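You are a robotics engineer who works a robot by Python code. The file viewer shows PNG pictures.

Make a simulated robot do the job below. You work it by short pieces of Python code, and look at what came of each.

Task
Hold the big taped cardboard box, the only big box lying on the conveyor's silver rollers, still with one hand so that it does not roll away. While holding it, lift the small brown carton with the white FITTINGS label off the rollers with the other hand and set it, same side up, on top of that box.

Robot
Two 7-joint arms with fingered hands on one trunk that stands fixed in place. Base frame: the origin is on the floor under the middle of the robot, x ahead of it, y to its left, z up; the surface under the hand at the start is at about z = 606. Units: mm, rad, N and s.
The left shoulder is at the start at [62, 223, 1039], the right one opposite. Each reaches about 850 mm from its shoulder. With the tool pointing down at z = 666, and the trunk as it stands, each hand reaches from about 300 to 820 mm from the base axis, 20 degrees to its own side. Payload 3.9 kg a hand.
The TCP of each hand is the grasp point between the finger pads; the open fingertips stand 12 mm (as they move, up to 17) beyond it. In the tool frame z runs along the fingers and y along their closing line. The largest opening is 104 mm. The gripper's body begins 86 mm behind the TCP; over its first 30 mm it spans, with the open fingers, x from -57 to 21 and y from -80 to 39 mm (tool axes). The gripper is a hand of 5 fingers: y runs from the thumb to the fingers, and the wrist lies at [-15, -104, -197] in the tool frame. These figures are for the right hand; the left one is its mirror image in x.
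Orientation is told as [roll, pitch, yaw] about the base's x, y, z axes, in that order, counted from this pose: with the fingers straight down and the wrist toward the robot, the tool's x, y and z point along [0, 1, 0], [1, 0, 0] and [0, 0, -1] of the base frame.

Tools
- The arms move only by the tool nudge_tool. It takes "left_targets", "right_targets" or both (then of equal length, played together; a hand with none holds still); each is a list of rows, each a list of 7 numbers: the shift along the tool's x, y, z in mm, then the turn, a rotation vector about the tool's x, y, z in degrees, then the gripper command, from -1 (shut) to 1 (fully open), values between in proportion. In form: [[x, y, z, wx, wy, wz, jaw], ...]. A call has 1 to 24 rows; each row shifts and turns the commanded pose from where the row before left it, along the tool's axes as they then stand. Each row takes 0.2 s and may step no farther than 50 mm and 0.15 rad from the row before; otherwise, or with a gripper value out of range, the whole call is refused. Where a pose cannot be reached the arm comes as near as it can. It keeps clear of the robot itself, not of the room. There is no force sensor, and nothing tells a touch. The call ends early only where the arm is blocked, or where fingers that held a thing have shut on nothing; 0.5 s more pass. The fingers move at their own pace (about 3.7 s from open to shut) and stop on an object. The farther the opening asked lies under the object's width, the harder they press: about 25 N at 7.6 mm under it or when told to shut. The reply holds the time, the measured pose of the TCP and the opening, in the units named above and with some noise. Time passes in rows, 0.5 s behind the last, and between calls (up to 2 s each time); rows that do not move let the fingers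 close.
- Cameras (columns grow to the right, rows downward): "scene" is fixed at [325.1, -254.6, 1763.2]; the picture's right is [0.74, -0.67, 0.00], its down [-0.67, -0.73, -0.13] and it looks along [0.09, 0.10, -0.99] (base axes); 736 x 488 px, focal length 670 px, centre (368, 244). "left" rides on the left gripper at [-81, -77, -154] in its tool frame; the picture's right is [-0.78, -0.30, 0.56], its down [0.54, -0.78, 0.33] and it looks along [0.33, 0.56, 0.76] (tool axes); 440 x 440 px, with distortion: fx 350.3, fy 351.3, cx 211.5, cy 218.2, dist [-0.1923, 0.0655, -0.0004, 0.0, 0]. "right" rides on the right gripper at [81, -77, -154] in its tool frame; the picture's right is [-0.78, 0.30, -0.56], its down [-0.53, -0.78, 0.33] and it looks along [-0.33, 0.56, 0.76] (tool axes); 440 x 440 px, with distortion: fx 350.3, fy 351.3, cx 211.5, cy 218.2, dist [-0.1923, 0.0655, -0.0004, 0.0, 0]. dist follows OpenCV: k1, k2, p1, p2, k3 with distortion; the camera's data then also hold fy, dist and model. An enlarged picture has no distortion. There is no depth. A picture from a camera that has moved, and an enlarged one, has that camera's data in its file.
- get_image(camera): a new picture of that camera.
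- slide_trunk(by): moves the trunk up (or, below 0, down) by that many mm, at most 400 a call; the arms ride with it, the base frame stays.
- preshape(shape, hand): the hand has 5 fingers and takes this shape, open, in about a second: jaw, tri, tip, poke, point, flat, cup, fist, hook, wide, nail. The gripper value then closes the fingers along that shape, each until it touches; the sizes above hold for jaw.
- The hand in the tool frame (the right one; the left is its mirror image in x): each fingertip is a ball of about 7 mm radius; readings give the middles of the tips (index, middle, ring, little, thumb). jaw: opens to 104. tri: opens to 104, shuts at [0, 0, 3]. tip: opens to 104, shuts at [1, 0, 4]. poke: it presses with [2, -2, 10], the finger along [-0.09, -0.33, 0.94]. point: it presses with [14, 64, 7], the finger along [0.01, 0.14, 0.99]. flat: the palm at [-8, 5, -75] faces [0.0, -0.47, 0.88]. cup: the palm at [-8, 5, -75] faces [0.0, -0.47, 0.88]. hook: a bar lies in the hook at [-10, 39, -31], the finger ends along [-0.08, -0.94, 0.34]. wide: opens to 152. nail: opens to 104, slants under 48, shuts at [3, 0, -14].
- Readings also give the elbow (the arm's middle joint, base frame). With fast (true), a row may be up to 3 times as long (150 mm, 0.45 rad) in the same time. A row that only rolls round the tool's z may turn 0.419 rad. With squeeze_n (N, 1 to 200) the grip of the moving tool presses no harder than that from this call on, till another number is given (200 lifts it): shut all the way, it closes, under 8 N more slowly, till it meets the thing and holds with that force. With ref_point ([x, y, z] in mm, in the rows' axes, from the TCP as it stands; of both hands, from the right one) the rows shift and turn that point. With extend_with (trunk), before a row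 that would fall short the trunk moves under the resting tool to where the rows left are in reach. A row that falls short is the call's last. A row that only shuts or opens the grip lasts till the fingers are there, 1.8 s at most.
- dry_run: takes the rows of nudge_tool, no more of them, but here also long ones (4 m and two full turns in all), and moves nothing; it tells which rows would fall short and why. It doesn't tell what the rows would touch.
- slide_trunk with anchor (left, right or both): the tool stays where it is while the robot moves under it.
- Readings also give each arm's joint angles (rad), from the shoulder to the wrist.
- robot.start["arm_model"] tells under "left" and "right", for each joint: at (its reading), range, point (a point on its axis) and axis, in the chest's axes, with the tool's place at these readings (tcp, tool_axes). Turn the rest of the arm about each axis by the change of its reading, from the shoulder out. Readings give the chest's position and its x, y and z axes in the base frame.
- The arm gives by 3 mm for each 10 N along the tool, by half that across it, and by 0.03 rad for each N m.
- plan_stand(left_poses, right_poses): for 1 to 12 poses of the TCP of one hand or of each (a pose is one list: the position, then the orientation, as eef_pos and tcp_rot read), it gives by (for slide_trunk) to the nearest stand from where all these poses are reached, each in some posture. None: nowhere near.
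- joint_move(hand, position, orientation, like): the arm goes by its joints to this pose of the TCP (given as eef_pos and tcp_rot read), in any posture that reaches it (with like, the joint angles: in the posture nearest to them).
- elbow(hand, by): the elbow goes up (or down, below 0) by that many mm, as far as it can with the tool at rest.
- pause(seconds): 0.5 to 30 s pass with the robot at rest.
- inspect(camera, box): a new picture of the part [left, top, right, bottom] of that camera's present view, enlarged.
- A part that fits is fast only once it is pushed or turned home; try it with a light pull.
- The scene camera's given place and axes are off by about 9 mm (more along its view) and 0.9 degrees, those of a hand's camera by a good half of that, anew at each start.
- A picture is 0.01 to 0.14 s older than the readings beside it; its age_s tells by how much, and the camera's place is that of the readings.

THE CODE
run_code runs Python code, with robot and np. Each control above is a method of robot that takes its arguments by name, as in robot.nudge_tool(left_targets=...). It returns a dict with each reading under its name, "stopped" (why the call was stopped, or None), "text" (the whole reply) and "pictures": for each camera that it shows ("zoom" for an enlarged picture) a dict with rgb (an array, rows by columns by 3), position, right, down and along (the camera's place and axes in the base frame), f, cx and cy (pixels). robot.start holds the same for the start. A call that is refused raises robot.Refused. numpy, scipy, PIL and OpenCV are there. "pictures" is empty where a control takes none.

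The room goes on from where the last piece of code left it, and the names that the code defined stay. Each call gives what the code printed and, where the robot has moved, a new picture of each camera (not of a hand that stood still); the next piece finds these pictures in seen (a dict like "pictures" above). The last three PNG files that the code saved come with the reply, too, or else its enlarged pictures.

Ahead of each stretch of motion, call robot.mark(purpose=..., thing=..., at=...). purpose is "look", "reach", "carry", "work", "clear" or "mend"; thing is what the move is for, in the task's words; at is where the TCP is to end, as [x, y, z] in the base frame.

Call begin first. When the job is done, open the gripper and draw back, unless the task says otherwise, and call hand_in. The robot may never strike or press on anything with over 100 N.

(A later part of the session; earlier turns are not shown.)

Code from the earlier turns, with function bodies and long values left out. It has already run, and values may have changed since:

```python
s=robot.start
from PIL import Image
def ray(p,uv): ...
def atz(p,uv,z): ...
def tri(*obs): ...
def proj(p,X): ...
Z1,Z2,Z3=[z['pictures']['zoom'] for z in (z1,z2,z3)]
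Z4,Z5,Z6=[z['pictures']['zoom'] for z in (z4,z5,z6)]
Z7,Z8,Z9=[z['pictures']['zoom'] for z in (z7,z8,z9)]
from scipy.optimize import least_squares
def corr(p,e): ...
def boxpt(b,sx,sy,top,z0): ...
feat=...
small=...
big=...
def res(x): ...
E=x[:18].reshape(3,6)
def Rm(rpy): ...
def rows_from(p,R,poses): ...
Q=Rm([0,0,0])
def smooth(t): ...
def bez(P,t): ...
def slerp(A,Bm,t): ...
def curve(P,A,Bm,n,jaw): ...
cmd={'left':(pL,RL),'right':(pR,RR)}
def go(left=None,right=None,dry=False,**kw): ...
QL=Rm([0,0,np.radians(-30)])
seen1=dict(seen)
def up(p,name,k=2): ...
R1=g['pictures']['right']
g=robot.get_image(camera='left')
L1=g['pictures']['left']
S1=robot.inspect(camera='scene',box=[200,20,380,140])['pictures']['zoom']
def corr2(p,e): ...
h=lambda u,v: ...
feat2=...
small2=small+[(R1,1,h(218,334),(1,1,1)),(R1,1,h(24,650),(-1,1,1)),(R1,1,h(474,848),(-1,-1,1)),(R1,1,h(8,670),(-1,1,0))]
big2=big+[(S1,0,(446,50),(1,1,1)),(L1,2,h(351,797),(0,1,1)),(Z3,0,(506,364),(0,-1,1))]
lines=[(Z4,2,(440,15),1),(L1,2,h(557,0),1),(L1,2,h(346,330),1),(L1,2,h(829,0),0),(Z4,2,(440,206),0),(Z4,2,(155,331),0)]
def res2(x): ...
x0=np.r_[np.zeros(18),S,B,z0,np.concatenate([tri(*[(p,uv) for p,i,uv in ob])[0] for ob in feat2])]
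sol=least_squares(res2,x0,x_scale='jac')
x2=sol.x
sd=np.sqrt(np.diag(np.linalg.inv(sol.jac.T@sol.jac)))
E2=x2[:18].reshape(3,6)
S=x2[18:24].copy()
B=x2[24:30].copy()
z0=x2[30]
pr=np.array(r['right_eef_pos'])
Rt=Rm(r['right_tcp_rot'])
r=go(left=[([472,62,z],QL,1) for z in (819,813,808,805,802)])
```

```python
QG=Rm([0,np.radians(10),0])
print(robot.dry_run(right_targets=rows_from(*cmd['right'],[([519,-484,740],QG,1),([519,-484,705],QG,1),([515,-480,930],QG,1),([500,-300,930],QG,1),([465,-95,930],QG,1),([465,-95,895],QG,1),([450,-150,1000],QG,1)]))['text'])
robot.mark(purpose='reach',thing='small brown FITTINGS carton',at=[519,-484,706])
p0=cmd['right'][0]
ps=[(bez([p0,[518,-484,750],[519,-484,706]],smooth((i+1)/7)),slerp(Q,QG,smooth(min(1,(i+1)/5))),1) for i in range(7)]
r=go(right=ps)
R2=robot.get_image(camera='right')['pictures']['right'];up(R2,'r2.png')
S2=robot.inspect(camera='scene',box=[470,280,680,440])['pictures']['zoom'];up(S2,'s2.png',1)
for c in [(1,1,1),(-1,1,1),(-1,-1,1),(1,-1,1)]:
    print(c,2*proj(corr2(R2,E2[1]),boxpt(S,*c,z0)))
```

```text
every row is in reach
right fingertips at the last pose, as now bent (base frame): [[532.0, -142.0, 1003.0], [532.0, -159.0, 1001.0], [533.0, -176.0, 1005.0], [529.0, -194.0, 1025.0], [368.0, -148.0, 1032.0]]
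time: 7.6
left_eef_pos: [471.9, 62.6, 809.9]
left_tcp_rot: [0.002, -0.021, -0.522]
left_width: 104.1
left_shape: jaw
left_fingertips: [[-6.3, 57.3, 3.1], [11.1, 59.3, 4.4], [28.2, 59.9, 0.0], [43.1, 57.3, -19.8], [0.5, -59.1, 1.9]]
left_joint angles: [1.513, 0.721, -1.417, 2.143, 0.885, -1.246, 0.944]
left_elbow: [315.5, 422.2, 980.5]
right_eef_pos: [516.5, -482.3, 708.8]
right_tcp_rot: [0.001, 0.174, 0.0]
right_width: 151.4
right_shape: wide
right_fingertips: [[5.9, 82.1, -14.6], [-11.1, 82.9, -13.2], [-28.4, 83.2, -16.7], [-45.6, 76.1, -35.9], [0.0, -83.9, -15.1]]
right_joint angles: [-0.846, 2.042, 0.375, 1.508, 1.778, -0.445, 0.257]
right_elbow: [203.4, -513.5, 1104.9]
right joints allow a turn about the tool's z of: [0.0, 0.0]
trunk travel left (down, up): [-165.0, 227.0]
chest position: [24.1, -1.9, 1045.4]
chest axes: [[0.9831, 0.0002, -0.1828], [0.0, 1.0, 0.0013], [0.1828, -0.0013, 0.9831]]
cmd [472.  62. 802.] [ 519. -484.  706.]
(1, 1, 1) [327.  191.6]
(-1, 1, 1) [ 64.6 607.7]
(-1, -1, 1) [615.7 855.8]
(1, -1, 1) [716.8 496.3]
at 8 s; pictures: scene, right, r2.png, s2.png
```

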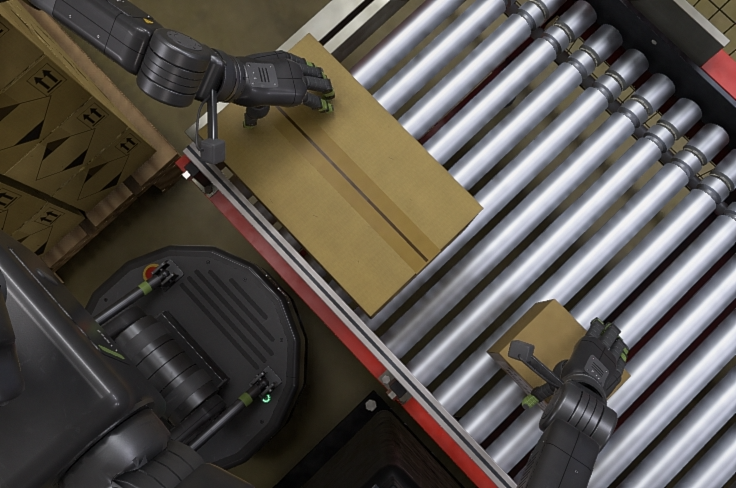

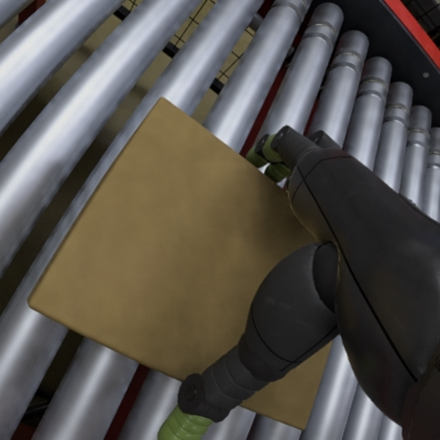

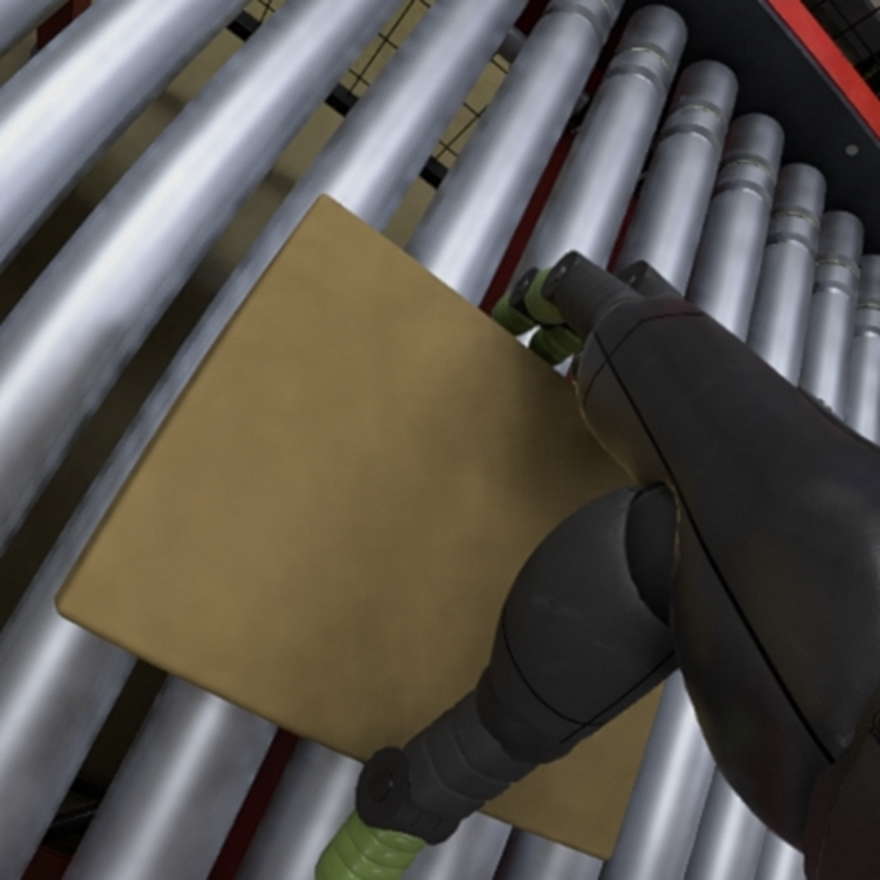

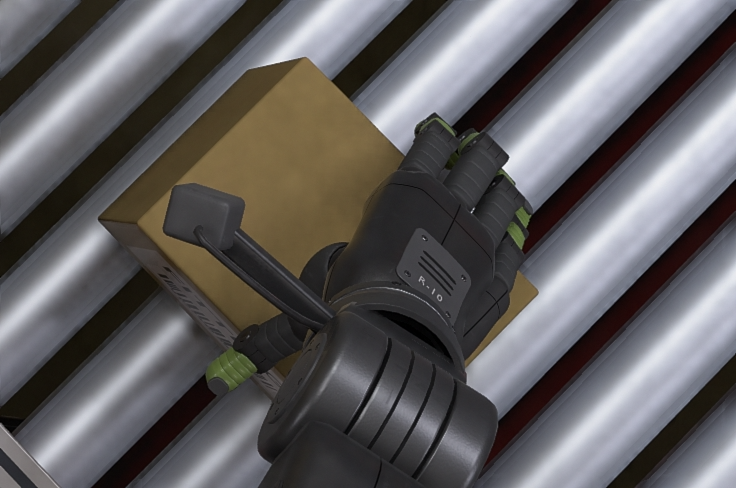

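```python
r=go(right=[(cmd['right'][0],QG,-1)])
R3=robot.get_image(camera='right')['pictures']['right'];up(R3,'r3.png')
S3=robot.inspect(camera='scene',box=[470,280,680,440])['pictures']['zoom'];up(S3,'s3.png',1)
```

```text
time: 9.7
left_eef_pos: [471.6, 63.0, 809.7]
left_tcp_rot: [0.003, -0.019, -0.523]
left_width: 95.9
left_shape: jaw
left_fingertips: [[-6.3, 57.3, 3.1], [10.8, 59.8, 4.0], [28.2, 59.9, 0.0], [43.1, 57.3, -19.8], [0.0, -56.1, 2.0]]
left_joint angles: [1.515, 0.719, -1.417, 2.142, 0.888, -1.246, 0.942]
left_elbow: [315.2, 426.9, 983.0]
right_eef_pos: [518.4, -483.0, 709.9]
right_tcp_rot: [0.001, 0.172, 0.005]
right_width: 123.3
right_shape: wide
right_fingertips: [[5.7, 66.3, -2.5], [-11.4, 66.9, -0.3], [-27.6, 65.4, -3.2], [-44.0, 65.5, -25.1], [0.3, -66.4, -2.2]]
right_joint angles: [-0.846, 2.039, 0.38, 1.504, 1.784, -0.447, 0.243]
right_elbow: [206.3, -512.7, 1103.6]
right joints allow a turn about the tool's z of: [0.0, 0.0]
trunk travel left (down, up): [-165.0, 227.0]
chest position: [23.9, -1.6, 1045.5]
chest axes: [[0.9832, 0.0002, -0.1826], [-0.0001, 1.0, 0.0009], [0.1826, -0.0009, 0.9832]]
cmd [472.  62. 802.] [ 519. -484.  706.]
at 10 s; pictures: scene, right, left, r3.png, s3.png
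```

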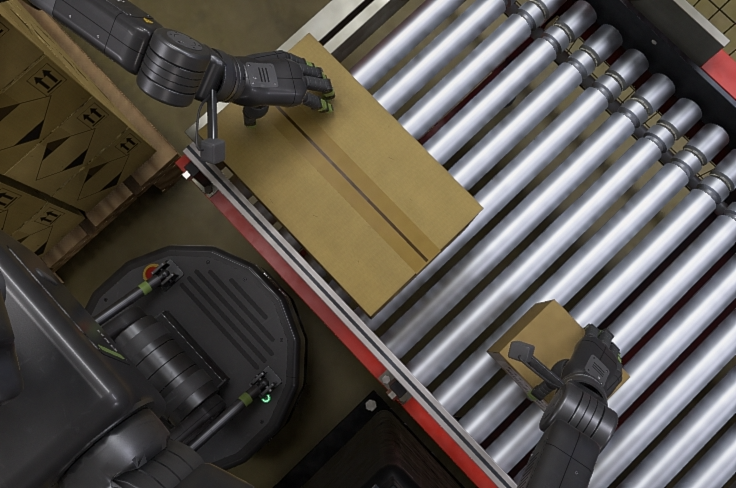

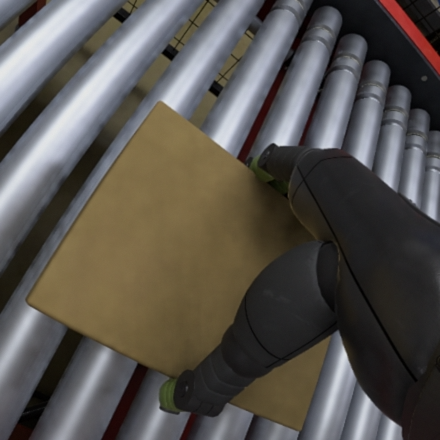

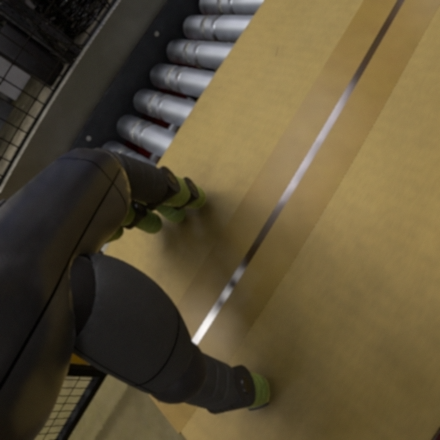

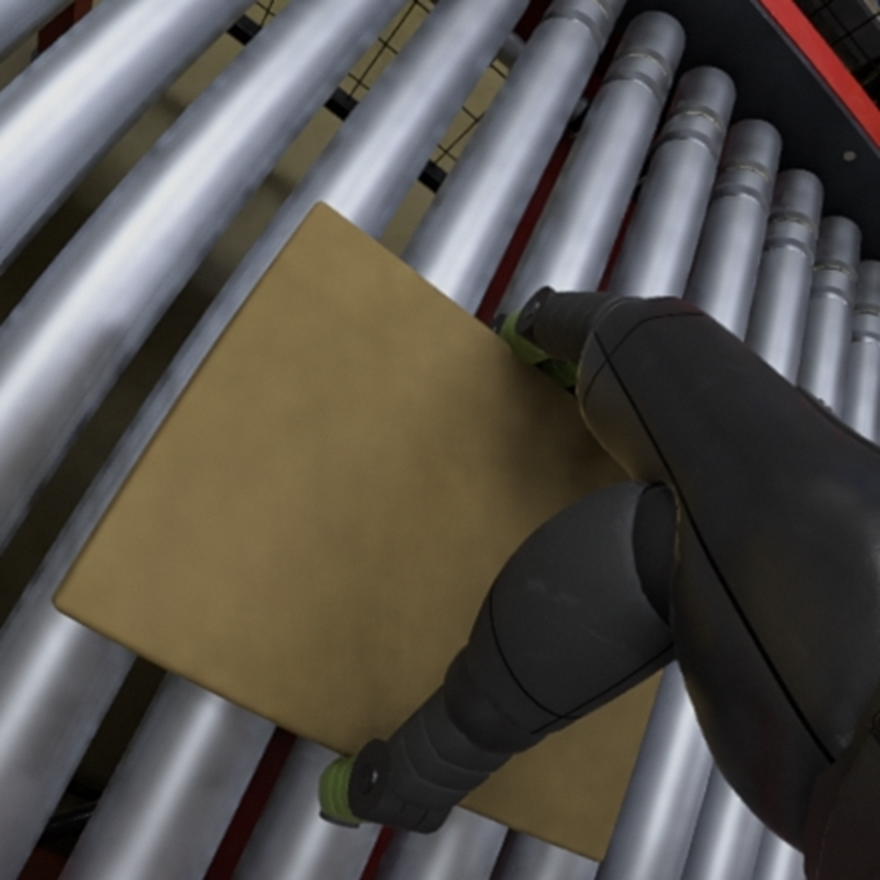

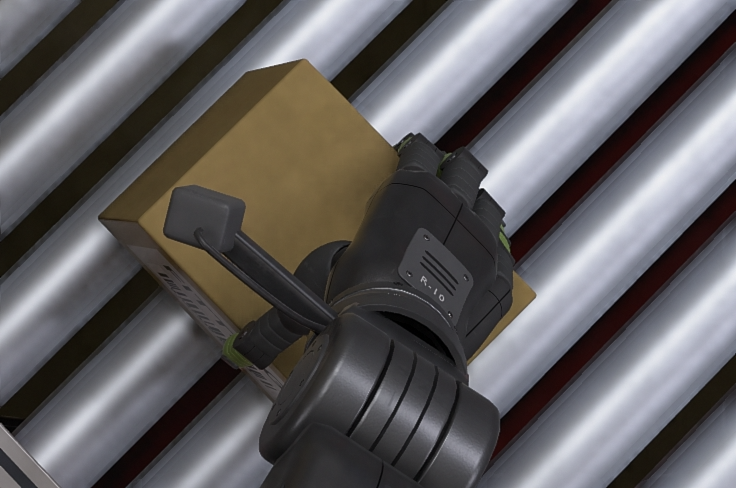

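```python
pg=np.array(r['right_eef_pos'])
robot.mark(purpose='carry',thing='small brown FITTINGS carton',at=[465,-100,897])
r=go(right=[([519,-484,706+dz],QG,-1) for dz in (3,9,18,30,42)])
R4=robot.get_image(camera='right')['pictures']['right'];up(R4,'r4.png')
S4=robot.inspect(camera='scene',box=[470,280,680,440])['pictures']['zoom'];up(S4,'s4.png',1)
```

```text
time: 12.3
left_eef_pos: [471.6, 62.6, 809.9]
left_tcp_rot: [0.003, -0.021, -0.521]
left_width: 93.9
left_shape: jaw
left_fingertips: [[-6.3, 57.3, 3.1], [11.0, 58.9, 4.3], [28.2, 59.9, 0.0], [43.1, 57.3, -19.8], [-0.3, -54.8, 2.3]]
left_joint angles: [1.513, 0.723, -1.415, 2.147, 0.885, -1.248, 0.946]
left_elbow: [314.5, 423.8, 981.3]
right_eef_pos: [517.2, -482.2, 749.8]
right_tcp_rot: [0.002, 0.173, 0.0]
right_width: 118.9
right_shape: wide
right_fingertips: [[5.7, 66.3, -2.5], [-12.5, 64.6, 1.5], [-27.9, 64.4, -2.4], [-42.8, 63.7, -23.1], [-0.5, -66.5, -2.2]]
right_joint angles: [-0.698, 2.004, 0.354, 1.555, 1.768, -0.562, 0.25]
right_elbow: [185.9, -515.0, 1116.7]
right joints allow a turn about the tool's z of: [2.094, -1.047]
trunk travel left (down, up): [-165.0, 227.0]
chest position: [24.9, -1.7, 1045.5]
chest axes: [[0.983, 0.0004, -0.1836], [0.0, 1.0, 0.0021], [0.1836, -0.0021, 0.983]]
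cmd [472.  62. 802.] [ 519. -484.  748.]
at 13 s; pictures: scene, right, r4.png, s4.png
```

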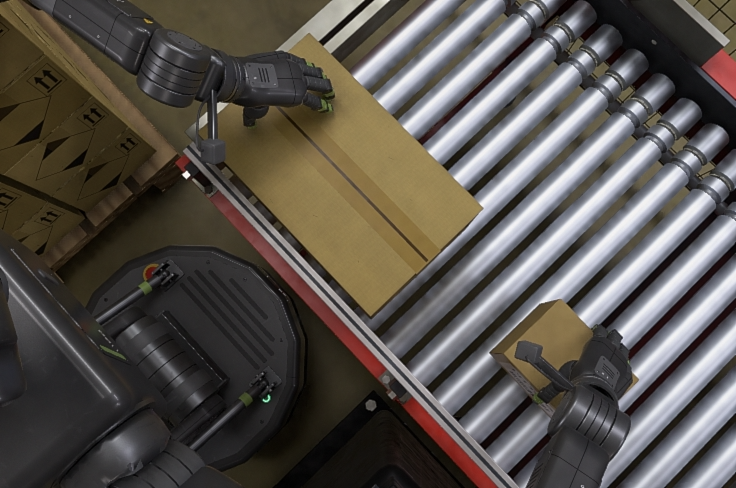

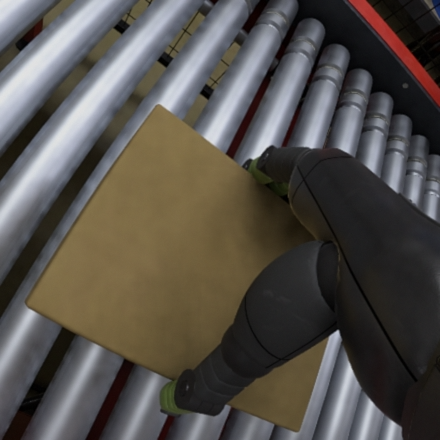

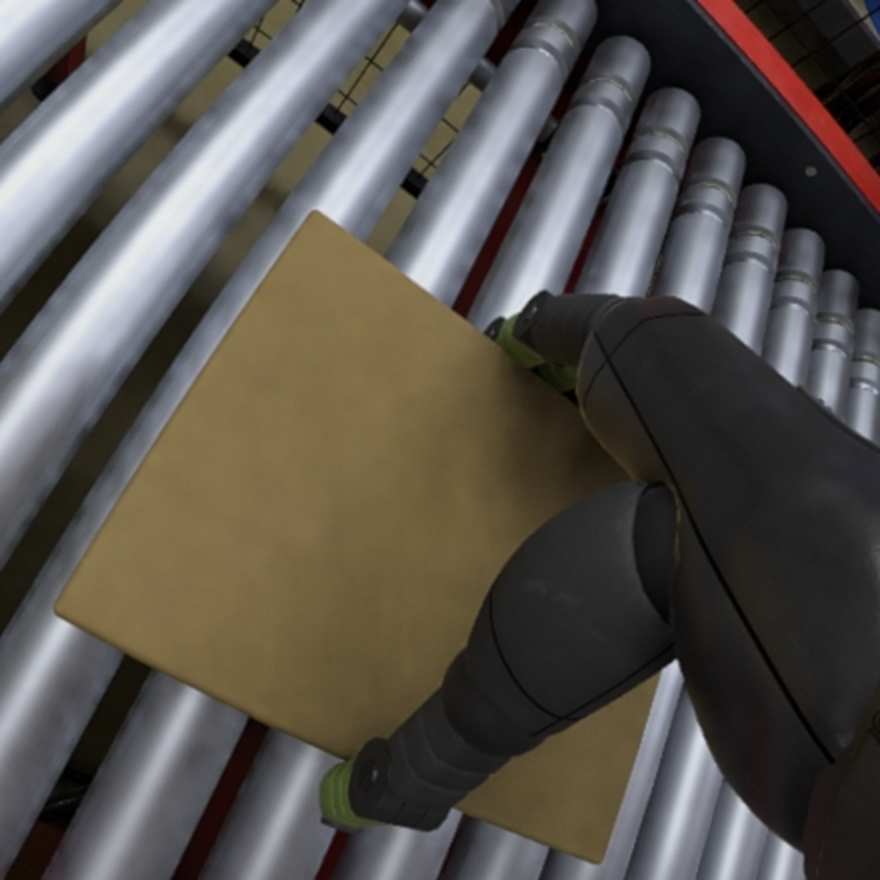

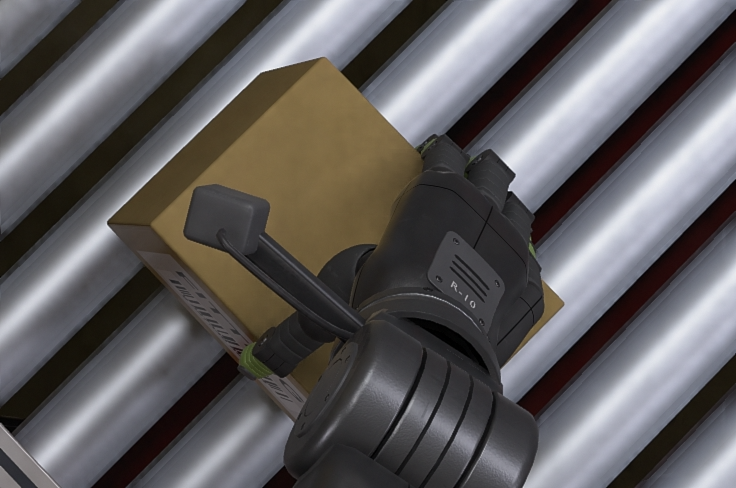

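```python
P=[cmd['right'][0],[519,-484,970],[510,-460,970],[465,-97,985],[465,-95,908]]
ts=np.linspace(0,1,400);pts=np.array([bez(P,t) for t in ts]);al=np.r_[0,np.cumsum(np.linalg.norm(np.diff(pts,axis=0),axis=1))]
n=22
ps=[(bez(P,np.interp(smooth((i+1)/n)*al[-1],al,ts)),QG,-1) for i in range(n)]
cl=[(round(-236-(p[1]+79)),round(p[2]-706-189)) for p,_,_ in ps];print(cl)
assert all(a>35 or b>25 for a,b in cl[:-3])
dr=robot.dry_run(right_targets=rows_from(*cmd['right'],ps))['text'];print(dr)
assert dr.startswith('every row')
r=go(right=ps)
R5=robot.get_image(camera='right')['pictures']['right'];up(R5,'r5.png')
S5=robot.inspect(camera='scene',box=[170,30,510,340])['pictures']['zoom'];up(S5,'s5.png',1)
L5=robot.get_image(camera='left')['pictures']['left'];up(L5,'l5.png')
```

```text
[(169, -144), (169, -134), (169, -119), (168, -98), (167, -74), (163, -45), (154, -15), (137, 15), (110, 38), (76, 52), (39, 61), (2, 65), (-35, 67), (-71, 66), (-105, 63), (-136, 59), (-164, 53), (-187, 45), (-205, 36), (-216, 25), (-220, 16), (-220, 13)]
every row is in reach
right fingertips at the last pose, as now bent (base frame): [[529.0, -87.0, 902.0], [527.0, -104.0, 898.0], [527.0, -121.0, 901.0], [529.0, -136.0, 923.0], [399.0, -93.0, 924.0]]
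time: 20.6
left_eef_pos: [471.6, 62.9, 809.8]
left_tcp_rot: [0.002, -0.024, -0.521]
left_width: 93.1
left_shape: jaw
left_fingertips: [[-6.3, 57.3, 3.1], [11.0, 58.9, 4.3], [28.2, 59.9, 0.0], [43.1, 57.3, -19.8], [-0.6, -55.8, 1.1]]
left_joint angles: [1.515, 0.719, -1.415, 2.149, 0.883, -1.25, 0.948]
left_elbow: [314.8, 421.9, 977.7]
right_eef_pos: [463.3, -92.6, 911.1]
right_tcp_rot: [0.002, 0.171, 0.0]
right_width: 118.1
right_shape: wide
right_fingertips: [[6.1, 64.6, -2.8], [-10.8, 62.5, 1.8], [-27.9, 63.8, -1.6], [-42.7, 62.0, -22.6], [-1.2, -67.2, -2.1]]
right_joint angles: [-0.778, 2.559, 1.162, 2.058, 1.513, -1.222, 1.463]
right_elbow: [300.5, -387.1, 1194.1]
right joints allow a turn about the tool's z of: [0.175, -2.094]
trunk travel left (down, up): [-165.0, 227.0]
chest position: [24.3, -0.7, 1045.0]
chest axes: [[0.9828, 0.0001, -0.1845], [-0.0001, 1.0, 0.0001], [0.1845, -0.0001, 0.9828]]
cmd [472.  62. 802.] [465. -95. 908.]
at 22 s; pictures: scene, right, r5.png, s5.png, l5.png
```

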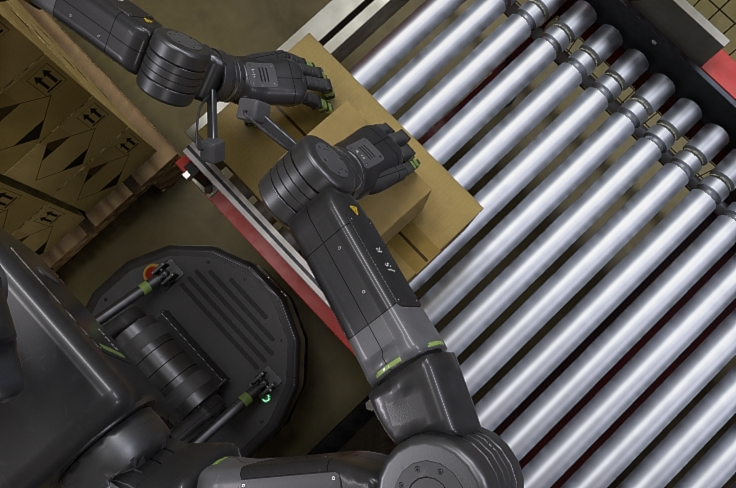

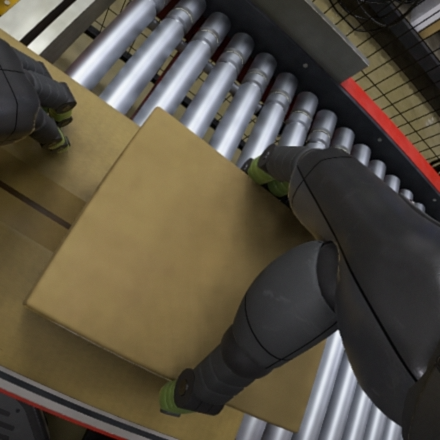

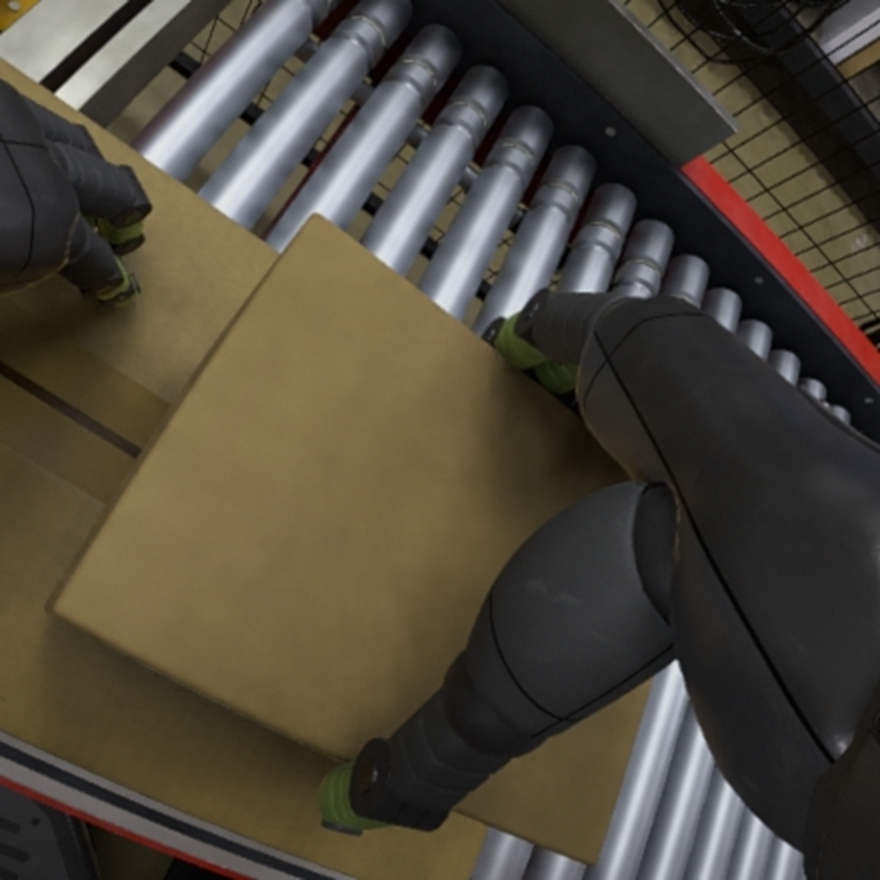

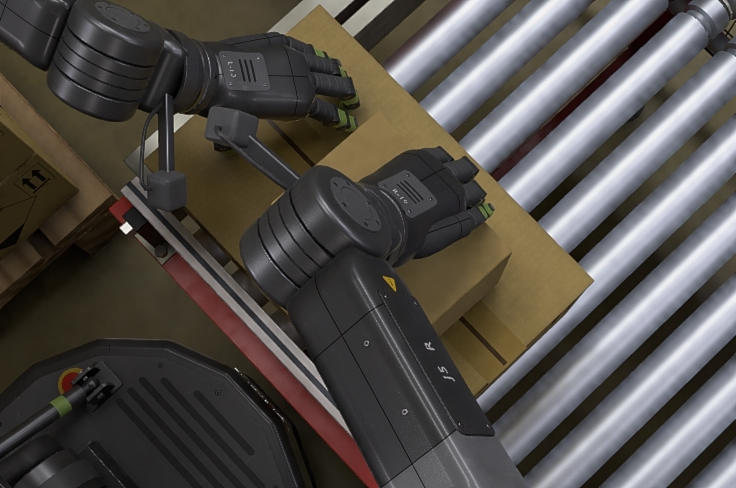

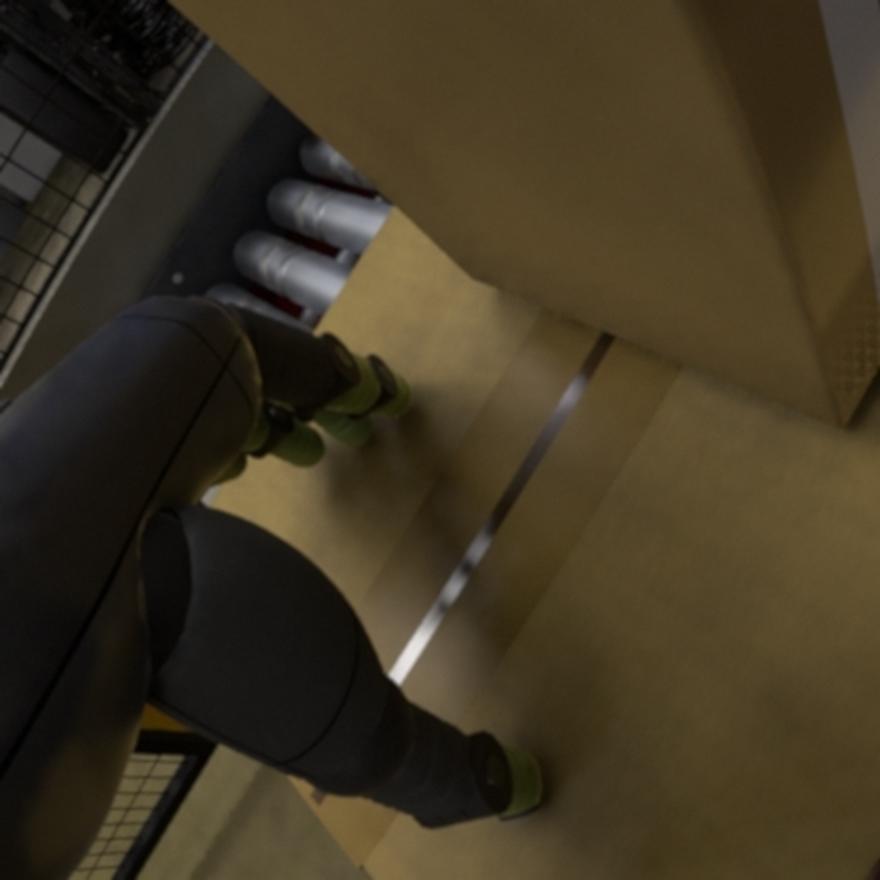

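```python
ps=[([465,-95,z],QG,-1) for z in (903,899,896,893)]
dr=robot.dry_run(right_targets=rows_from(*cmd['right'],ps+[([465,-95,950],QG,1),([470,-250,1020],QG,1)]))['text'];print(dr)
assert dr.startswith('every row')
r=go(right=ps)
R6=robot.get_image(camera='right')['pictures']['right'];up(R6,'r6.png')
L6=robot.get_image(camera='left')['pictures']['left'];up(L6,'l6.png')
```

```text
every row is in reach
right fingertips at the last pose, as now bent (base frame): [[533.0, -242.0, 1014.0], [531.0, -259.0, 1009.0], [530.0, -276.0, 1012.0], [533.0, -291.0, 1034.0], [402.0, -248.0, 1036.0]]
time: 25.0
left_eef_pos: [471.9, 62.2, 808.9]
left_tcp_rot: [0.004, -0.022, -0.521]
left_width: 96.6
left_shape: jaw
left_fingertips: [[-6.3, 57.3, 3.1], [11.0, 58.9, 4.3], [28.2, 59.9, 0.0], [43.1, 57.3, -19.8], [-1.1, -58.2, 1.3]]
left_joint angles: [1.513, 0.719, -1.417, 2.143, 0.883, -1.246, 0.944]
left_elbow: [314.8, 421.9, 977.7]
right_eef_pos: [463.4, -92.6, 902.1]
right_tcp_rot: [-0.002, 0.156, -0.002]
right_width: 118.9
right_shape: wide
right_fingertips: [[6.1, 64.6, -2.8], [-10.8, 62.5, 1.8], [-27.9, 63.8, -1.6], [-42.7, 62.0, -22.6], [0.6, -66.7, -1.1]]
right_joint angles: [-0.791, 2.564, 1.143, 2.072, 1.471, -1.206, 1.494]
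right_elbow: [304.2, -385.9, 1192.3]
right joints allow a turn about the tool's z of: [0.175, -2.094]
trunk travel left (down, up): [-165.0, 227.0]
chest position: [22.8, -1.0, 1045.6]
chest axes: [[0.9832, -0.0001, -0.1825], [0.0001, 1.0, 0.0], [0.1825, -0.0001, 0.9832]]
cmd [472.  62. 802.] [465. -95. 893.]
at 26 s; pictures: scene, right, r6.png, l6.png
```

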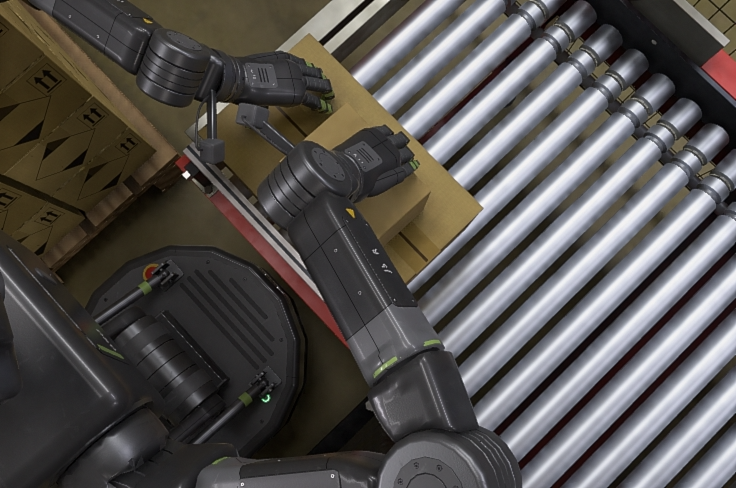

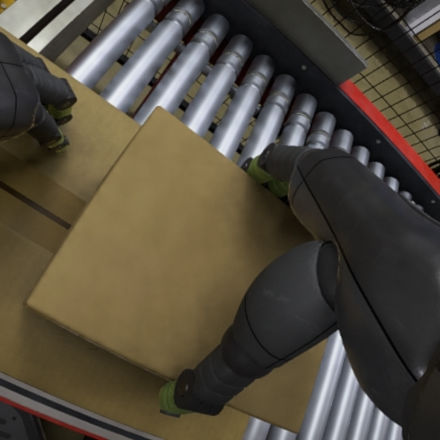

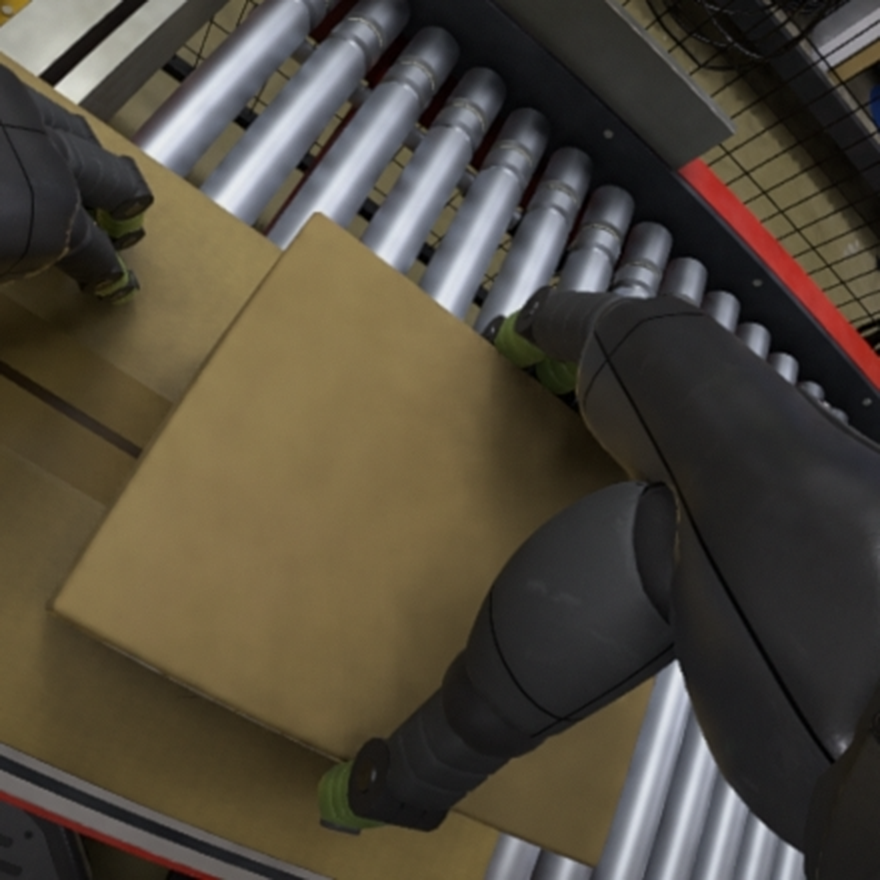

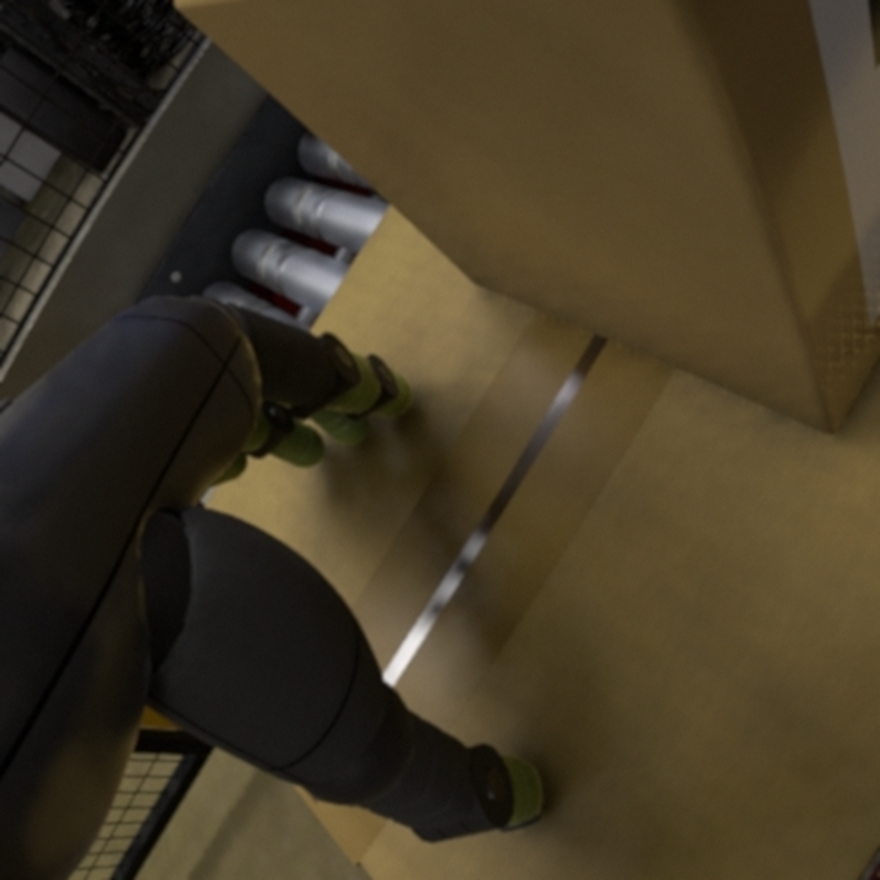

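```python
robot.mark(purpose='clear',thing='small brown FITTINGS carton',at=[470,-330,1010])
ps=[([465,-95,897],QG,1),([465,-95,900],QG,1),([465,-95,900],QG,1)]
ps2=curve([[465,-95,900],[465,-95,1010],[468,-170,1010],[470,-330,1010]],QG,QG,12,1)
rows=rows_from(*cmd['right'],ps+ps2);print(np.linalg.norm(np.array(rows)[:,:3],axis=1))
dr=robot.dry_run(right_targets=rows)['text'];print(dr)
assert dr.startswith('every row')
r=go(right=ps)
if r['right_width']>140 and not r['stopped']: r=go(right=ps2)
S7=robot.inspect(camera='scene',box=[170,30,510,340])['pictures']['zoom'];up(S7,'s7.png',1)
L7=robot.get_image(camera='left')['pictures']['left'];up(L7,'l7.png')
```

```text
[ 4.   3.   0.   6.4 16.4 21.7 23.5 24.8 28.3 33.4 37.7 38.7 34.7 24.8
  9.3]
every row is in reach
right fingertips at the last pose, as now bent (base frame): [[533.0, -322.0, 1004.0], [531.0, -339.0, 1000.0], [530.0, -356.0, 1003.0], [534.0, -370.0, 1024.0], [403.0, -329.0, 1026.0]]
time: 27.1
left_eef_pos: [472.4, 61.9, 809.2]
left_tcp_rot: [0.001, -0.026, -0.522]
left_width: 95.0
left_shape: jaw
left_fingertips: [[-6.3, 57.3, 3.1], [11.6, 57.3, 3.4], [28.2, 59.9, 0.0], [43.1, 57.3, -19.8], [-0.1, -55.8, 2.1]]
left_joint angles: [1.513, 0.719, -1.415, 2.147, 0.885, -1.246, 0.944]
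left_elbow: [314.8, 421.9, 977.7]
right_eef_pos: [462.9, -94.1, 901.8]
right_tcp_rot: [0.001, 0.172, 0.0]
right_width: 148.2
right_shape: wide
right_fingertips: [[6.5, 79.0, -12.3], [-11.1, 78.4, -9.2], [-28.2, 80.8, -14.0], [-44.8, 76.1, -35.1], [-0.2, -82.8, -14.8]]
right_joint angles: [-0.789, 2.56, 1.143, 2.066, 1.491, -1.206, 1.478]
right_elbow: [300.8, -386.7, 1189.8]
right joints allow a turn about the tool's z of: [0.175, -2.094]
trunk travel left (down, up): [-165.0, 227.0]
chest position: [25.0, 0.0, 1045.4]
chest axes: [[0.9829, 0.0, -0.184], [0.0, 1.0, 0.0002], [0.184, -0.0002, 0.9829]]
cmd [472.  62. 802.] [465. -95. 900.]
time: 30.7
left_eef_pos: [472.2, 62.0, 809.1]
left_tcp_rot: [0.004, -0.021, -0.521]
left_width: 94.6
left_shape: jaw
left_fingertips: [[-6.3, 57.3, 3.1], [11.1, 59.3, 4.7], [28.2, 59.9, 0.0], [43.1, 57.3, -19.8], [-0.7, -55.9, 2.2]]
left_joint angles: [1.511, 0.719, -1.417, 2.143, 0.883, -1.246, 0.944]
left_elbow: [314.8, 421.9, 977.7]
right_eef_pos: [467.6, -328.1, 1012.3]
right_tcp_rot: [0.001, 0.172, 0.0]
right_width: 152.1
right_shape: wide
right_fingertips: [[6.4, 82.3, -13.7], [-11.2, 82.5, -13.0], [-28.8, 83.4, -17.8], [-45.5, 76.0, -35.8], [-0.1, -84.3, -16.4]]
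right_joint angles: [-0.559, 1.972, 1.171, 1.888, 1.681, -1.463, 0.688]
right_elbow: [165.5, -517.0, 1139.0]
right joints allow a turn about the tool's z of: [1.745, -2.094]
trunk travel left (down, up): [-165.0, 227.0]
chest position: [23.5, -1.0, 1045.0]
chest axes: [[0.9832, 0.0001, -0.1826], [0.0, 1.0, 0.0009], [0.1826, -0.0009, 0.9832]]
cmd [472.  62. 802.] [ 470. -330. 1010.]
at 31 s; pictures: scene, right, s7.png, l7.png
```

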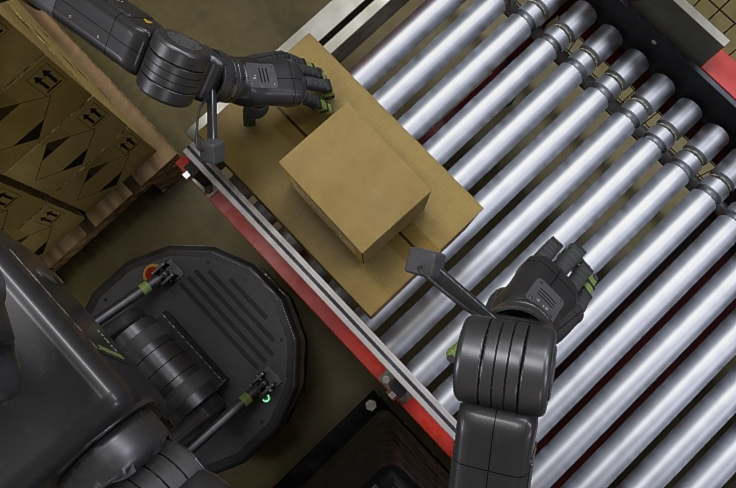

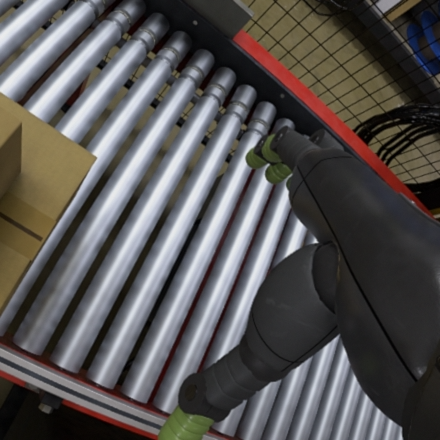

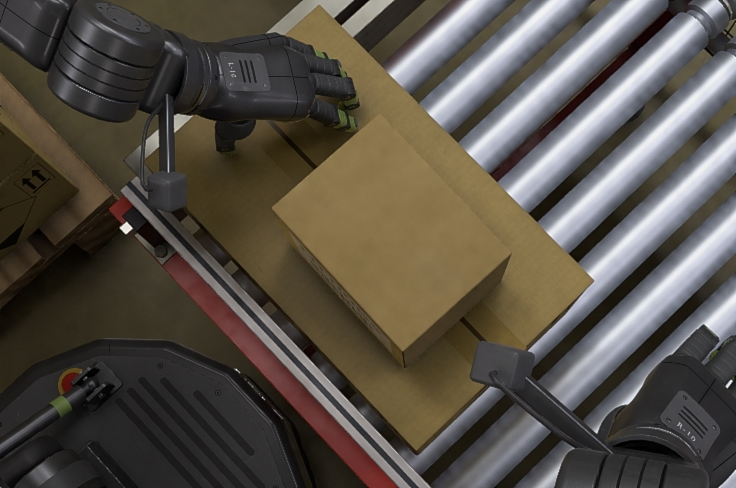

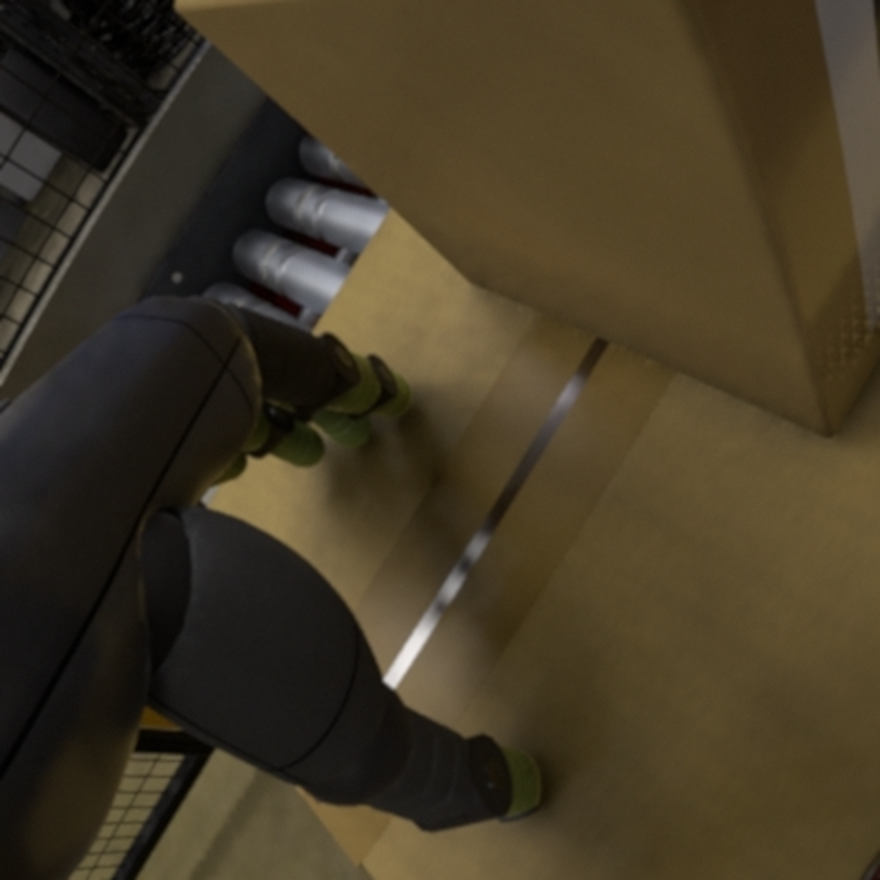

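```python
ps=[([472,62,z],QL,1) for z in (805,808,812,819,832)]+[(p,QL,1) for p in ([472,64,852],[469,70,878],[464,80,905],[458,92,929],[453,103,947],[450,110,955])]
dr=robot.dry_run(left_targets=rows_from(*cmd['left'],ps))['text'];print(dr)
assert dr.startswith('every row')
robot.mark(purpose='clear',thing='big taped cardboard box',at=[450,110,955])
r=go(left=ps)
S8=robot.inspect(camera='scene',box=[170,30,510,340])['pictures']['zoom'];up(S8,'s8.png',1)
```

```text
every row is in reach
left fingertips at the last pose, as now bent (base frame): [[497.0, 77.0, 954.0], [506.0, 91.0, 952.0], [515.0, 105.0, 957.0], [520.0, 120.0, 976.0], [399.0, 140.0, 954.0]]
time: 35.5
left_eef_pos: [455.2, 90.6, 929.3]
left_tcp_rot: [0.004, -0.001, -0.527]
left_width: 101.9
left_shape: jaw
left_fingertips: [[-6.3, 57.3, 3.1], [11.1, 59.3, 4.7], [28.2, 59.9, 0.0], [43.1, 57.3, -19.8], [0.0, -59.8, 0.8]]
left_joint angles: [1.751, 0.801, -1.236, 2.197, 1.267, -1.417, 0.864]
left_elbow: [302.8, 445.6, 1042.1]
right_eef_pos: [470.7, -328.2, 1011.9]
right_tcp_rot: [0.002, 0.174, 0.002]
right_width: 152.1
right_shape: wide
right_fingertips: [[6.4, 82.3, -13.7], [-11.2, 82.5, -13.0], [-28.8, 83.4, -17.8], [-45.5, 76.0, -35.8], [-0.1, -84.3, -16.4]]
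right_joint angles: [-0.55, 1.974, 1.173, 1.899, 1.682, -1.468, 0.695]
right_elbow: [162.4, -516.6, 1141.7]
left joints allow a turn about the tool's z of: [3.491, -2.793]
trunk travel left (down, up): [-164.0, 227.0]
chest position: [27.7, -4.0, 1045.0]
chest axes: [[0.9823, 0.0004, -0.1873], [0.0005, 1.0, 0.0044], [0.1873, -0.0045, 0.9823]]
stopped in row 11 (left hand): the arm was blocked; the commanded pose is now the measured one
cmd [450. 110. 955.] [ 470. -330. 1010.]
at 37 s; pictures: scene, left, s8.png
```

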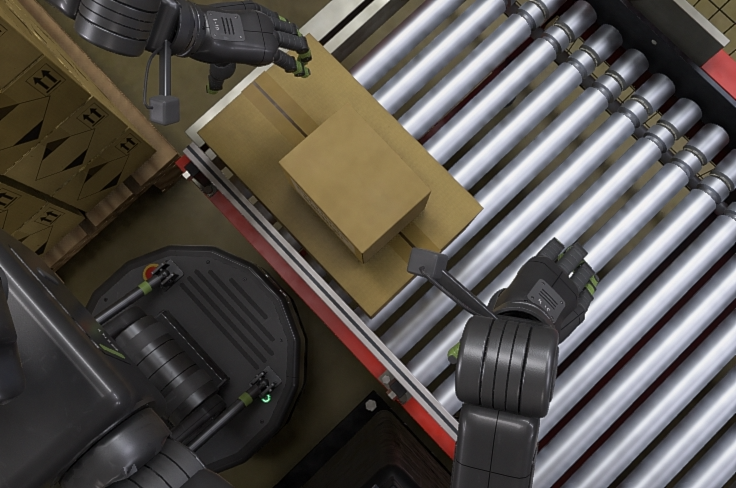

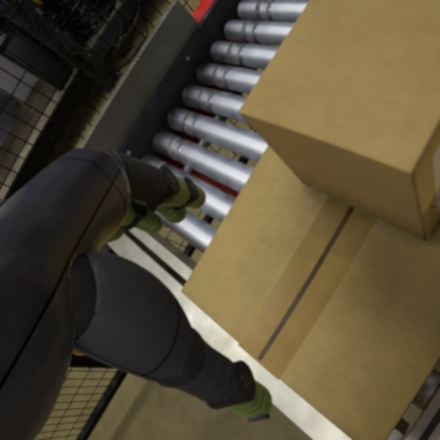

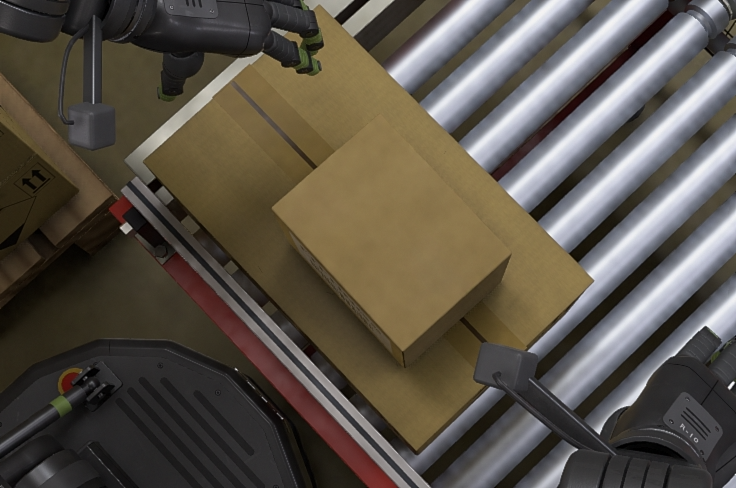

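```python
cmd['left']=(np.array(r['left_eef_pos']),Rm(r['left_tcp_rot']))
g=robot.get_image(camera='scene');SC=g['pictures']['scene'];print({k:v for k,v in g.items() if k!='pictures'})
sc=corr2(SC,E2[0])
print('elbow px',proj(sc,r['left_elbow']))
for uv in [(178,157),(153,150),(45,30)]:
    print(uv,[atz(sc,uv,z) for z in (144,400,700,900,1040)])
a=np.asarray(s['pictures']['scene']['rgb']).astype(float);b=np.asarray(SC['rgb']).astype(float)
br=lambda im:(255*(im/255)**.55).clip(0,255).astype('uint8')
Image.fromarray(np.hstack([br(a[:300,:230]),br(b[:300,:230]),(np.abs(a-b)[:300,:230]*5).clip(0,255).astype('uint8')])).resize((1380,600),Image.LANCZOS).save('cmp.png')
z=robot.inspect(camera='scene',box=[0,0,200,140])['pictures']['zoom'];Image.fromarray(br(np.asarray(z['rgb']).astype(float))).save('el.png')
z=robot.get_image(camera='left')['pictures']['left'];Image.fromarray(br(np.asarray(z['rgb']).astype(float))).resize((880,880)).save('l9.png')
```

```text
{'stopped': None, 'text': 'taken', 'taken': ''}
elbow px [-70.2 -90.9]
(178, 157) [array([296.8, 391. , 144. ]), array([302.9, 287.3, 400. ]), array([310.1, 165.7, 700. ]), array([314.9,  84.7, 900. ]), array([ 318.2,   28. , 1040. ])]
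(153, 150) [array([263.4, 446.9, 144. ]), array([274.9, 334.2, 400. ]), array([288.3, 202.3, 700. ]), array([297.2, 114.3, 900. ]), array([ 303.5,   52.7, 1040. ])]
(45, 30) [array([268.5, 874. , 144. ]), array([279.1, 693.3, 400. ]), array([291.6, 481.6, 700. ]), array([299.9, 340.4, 900. ]), array([ 305.7,  241.6, 1040. ])]
at 37 s; pictures: cmp.png, el.png, l9.png
```

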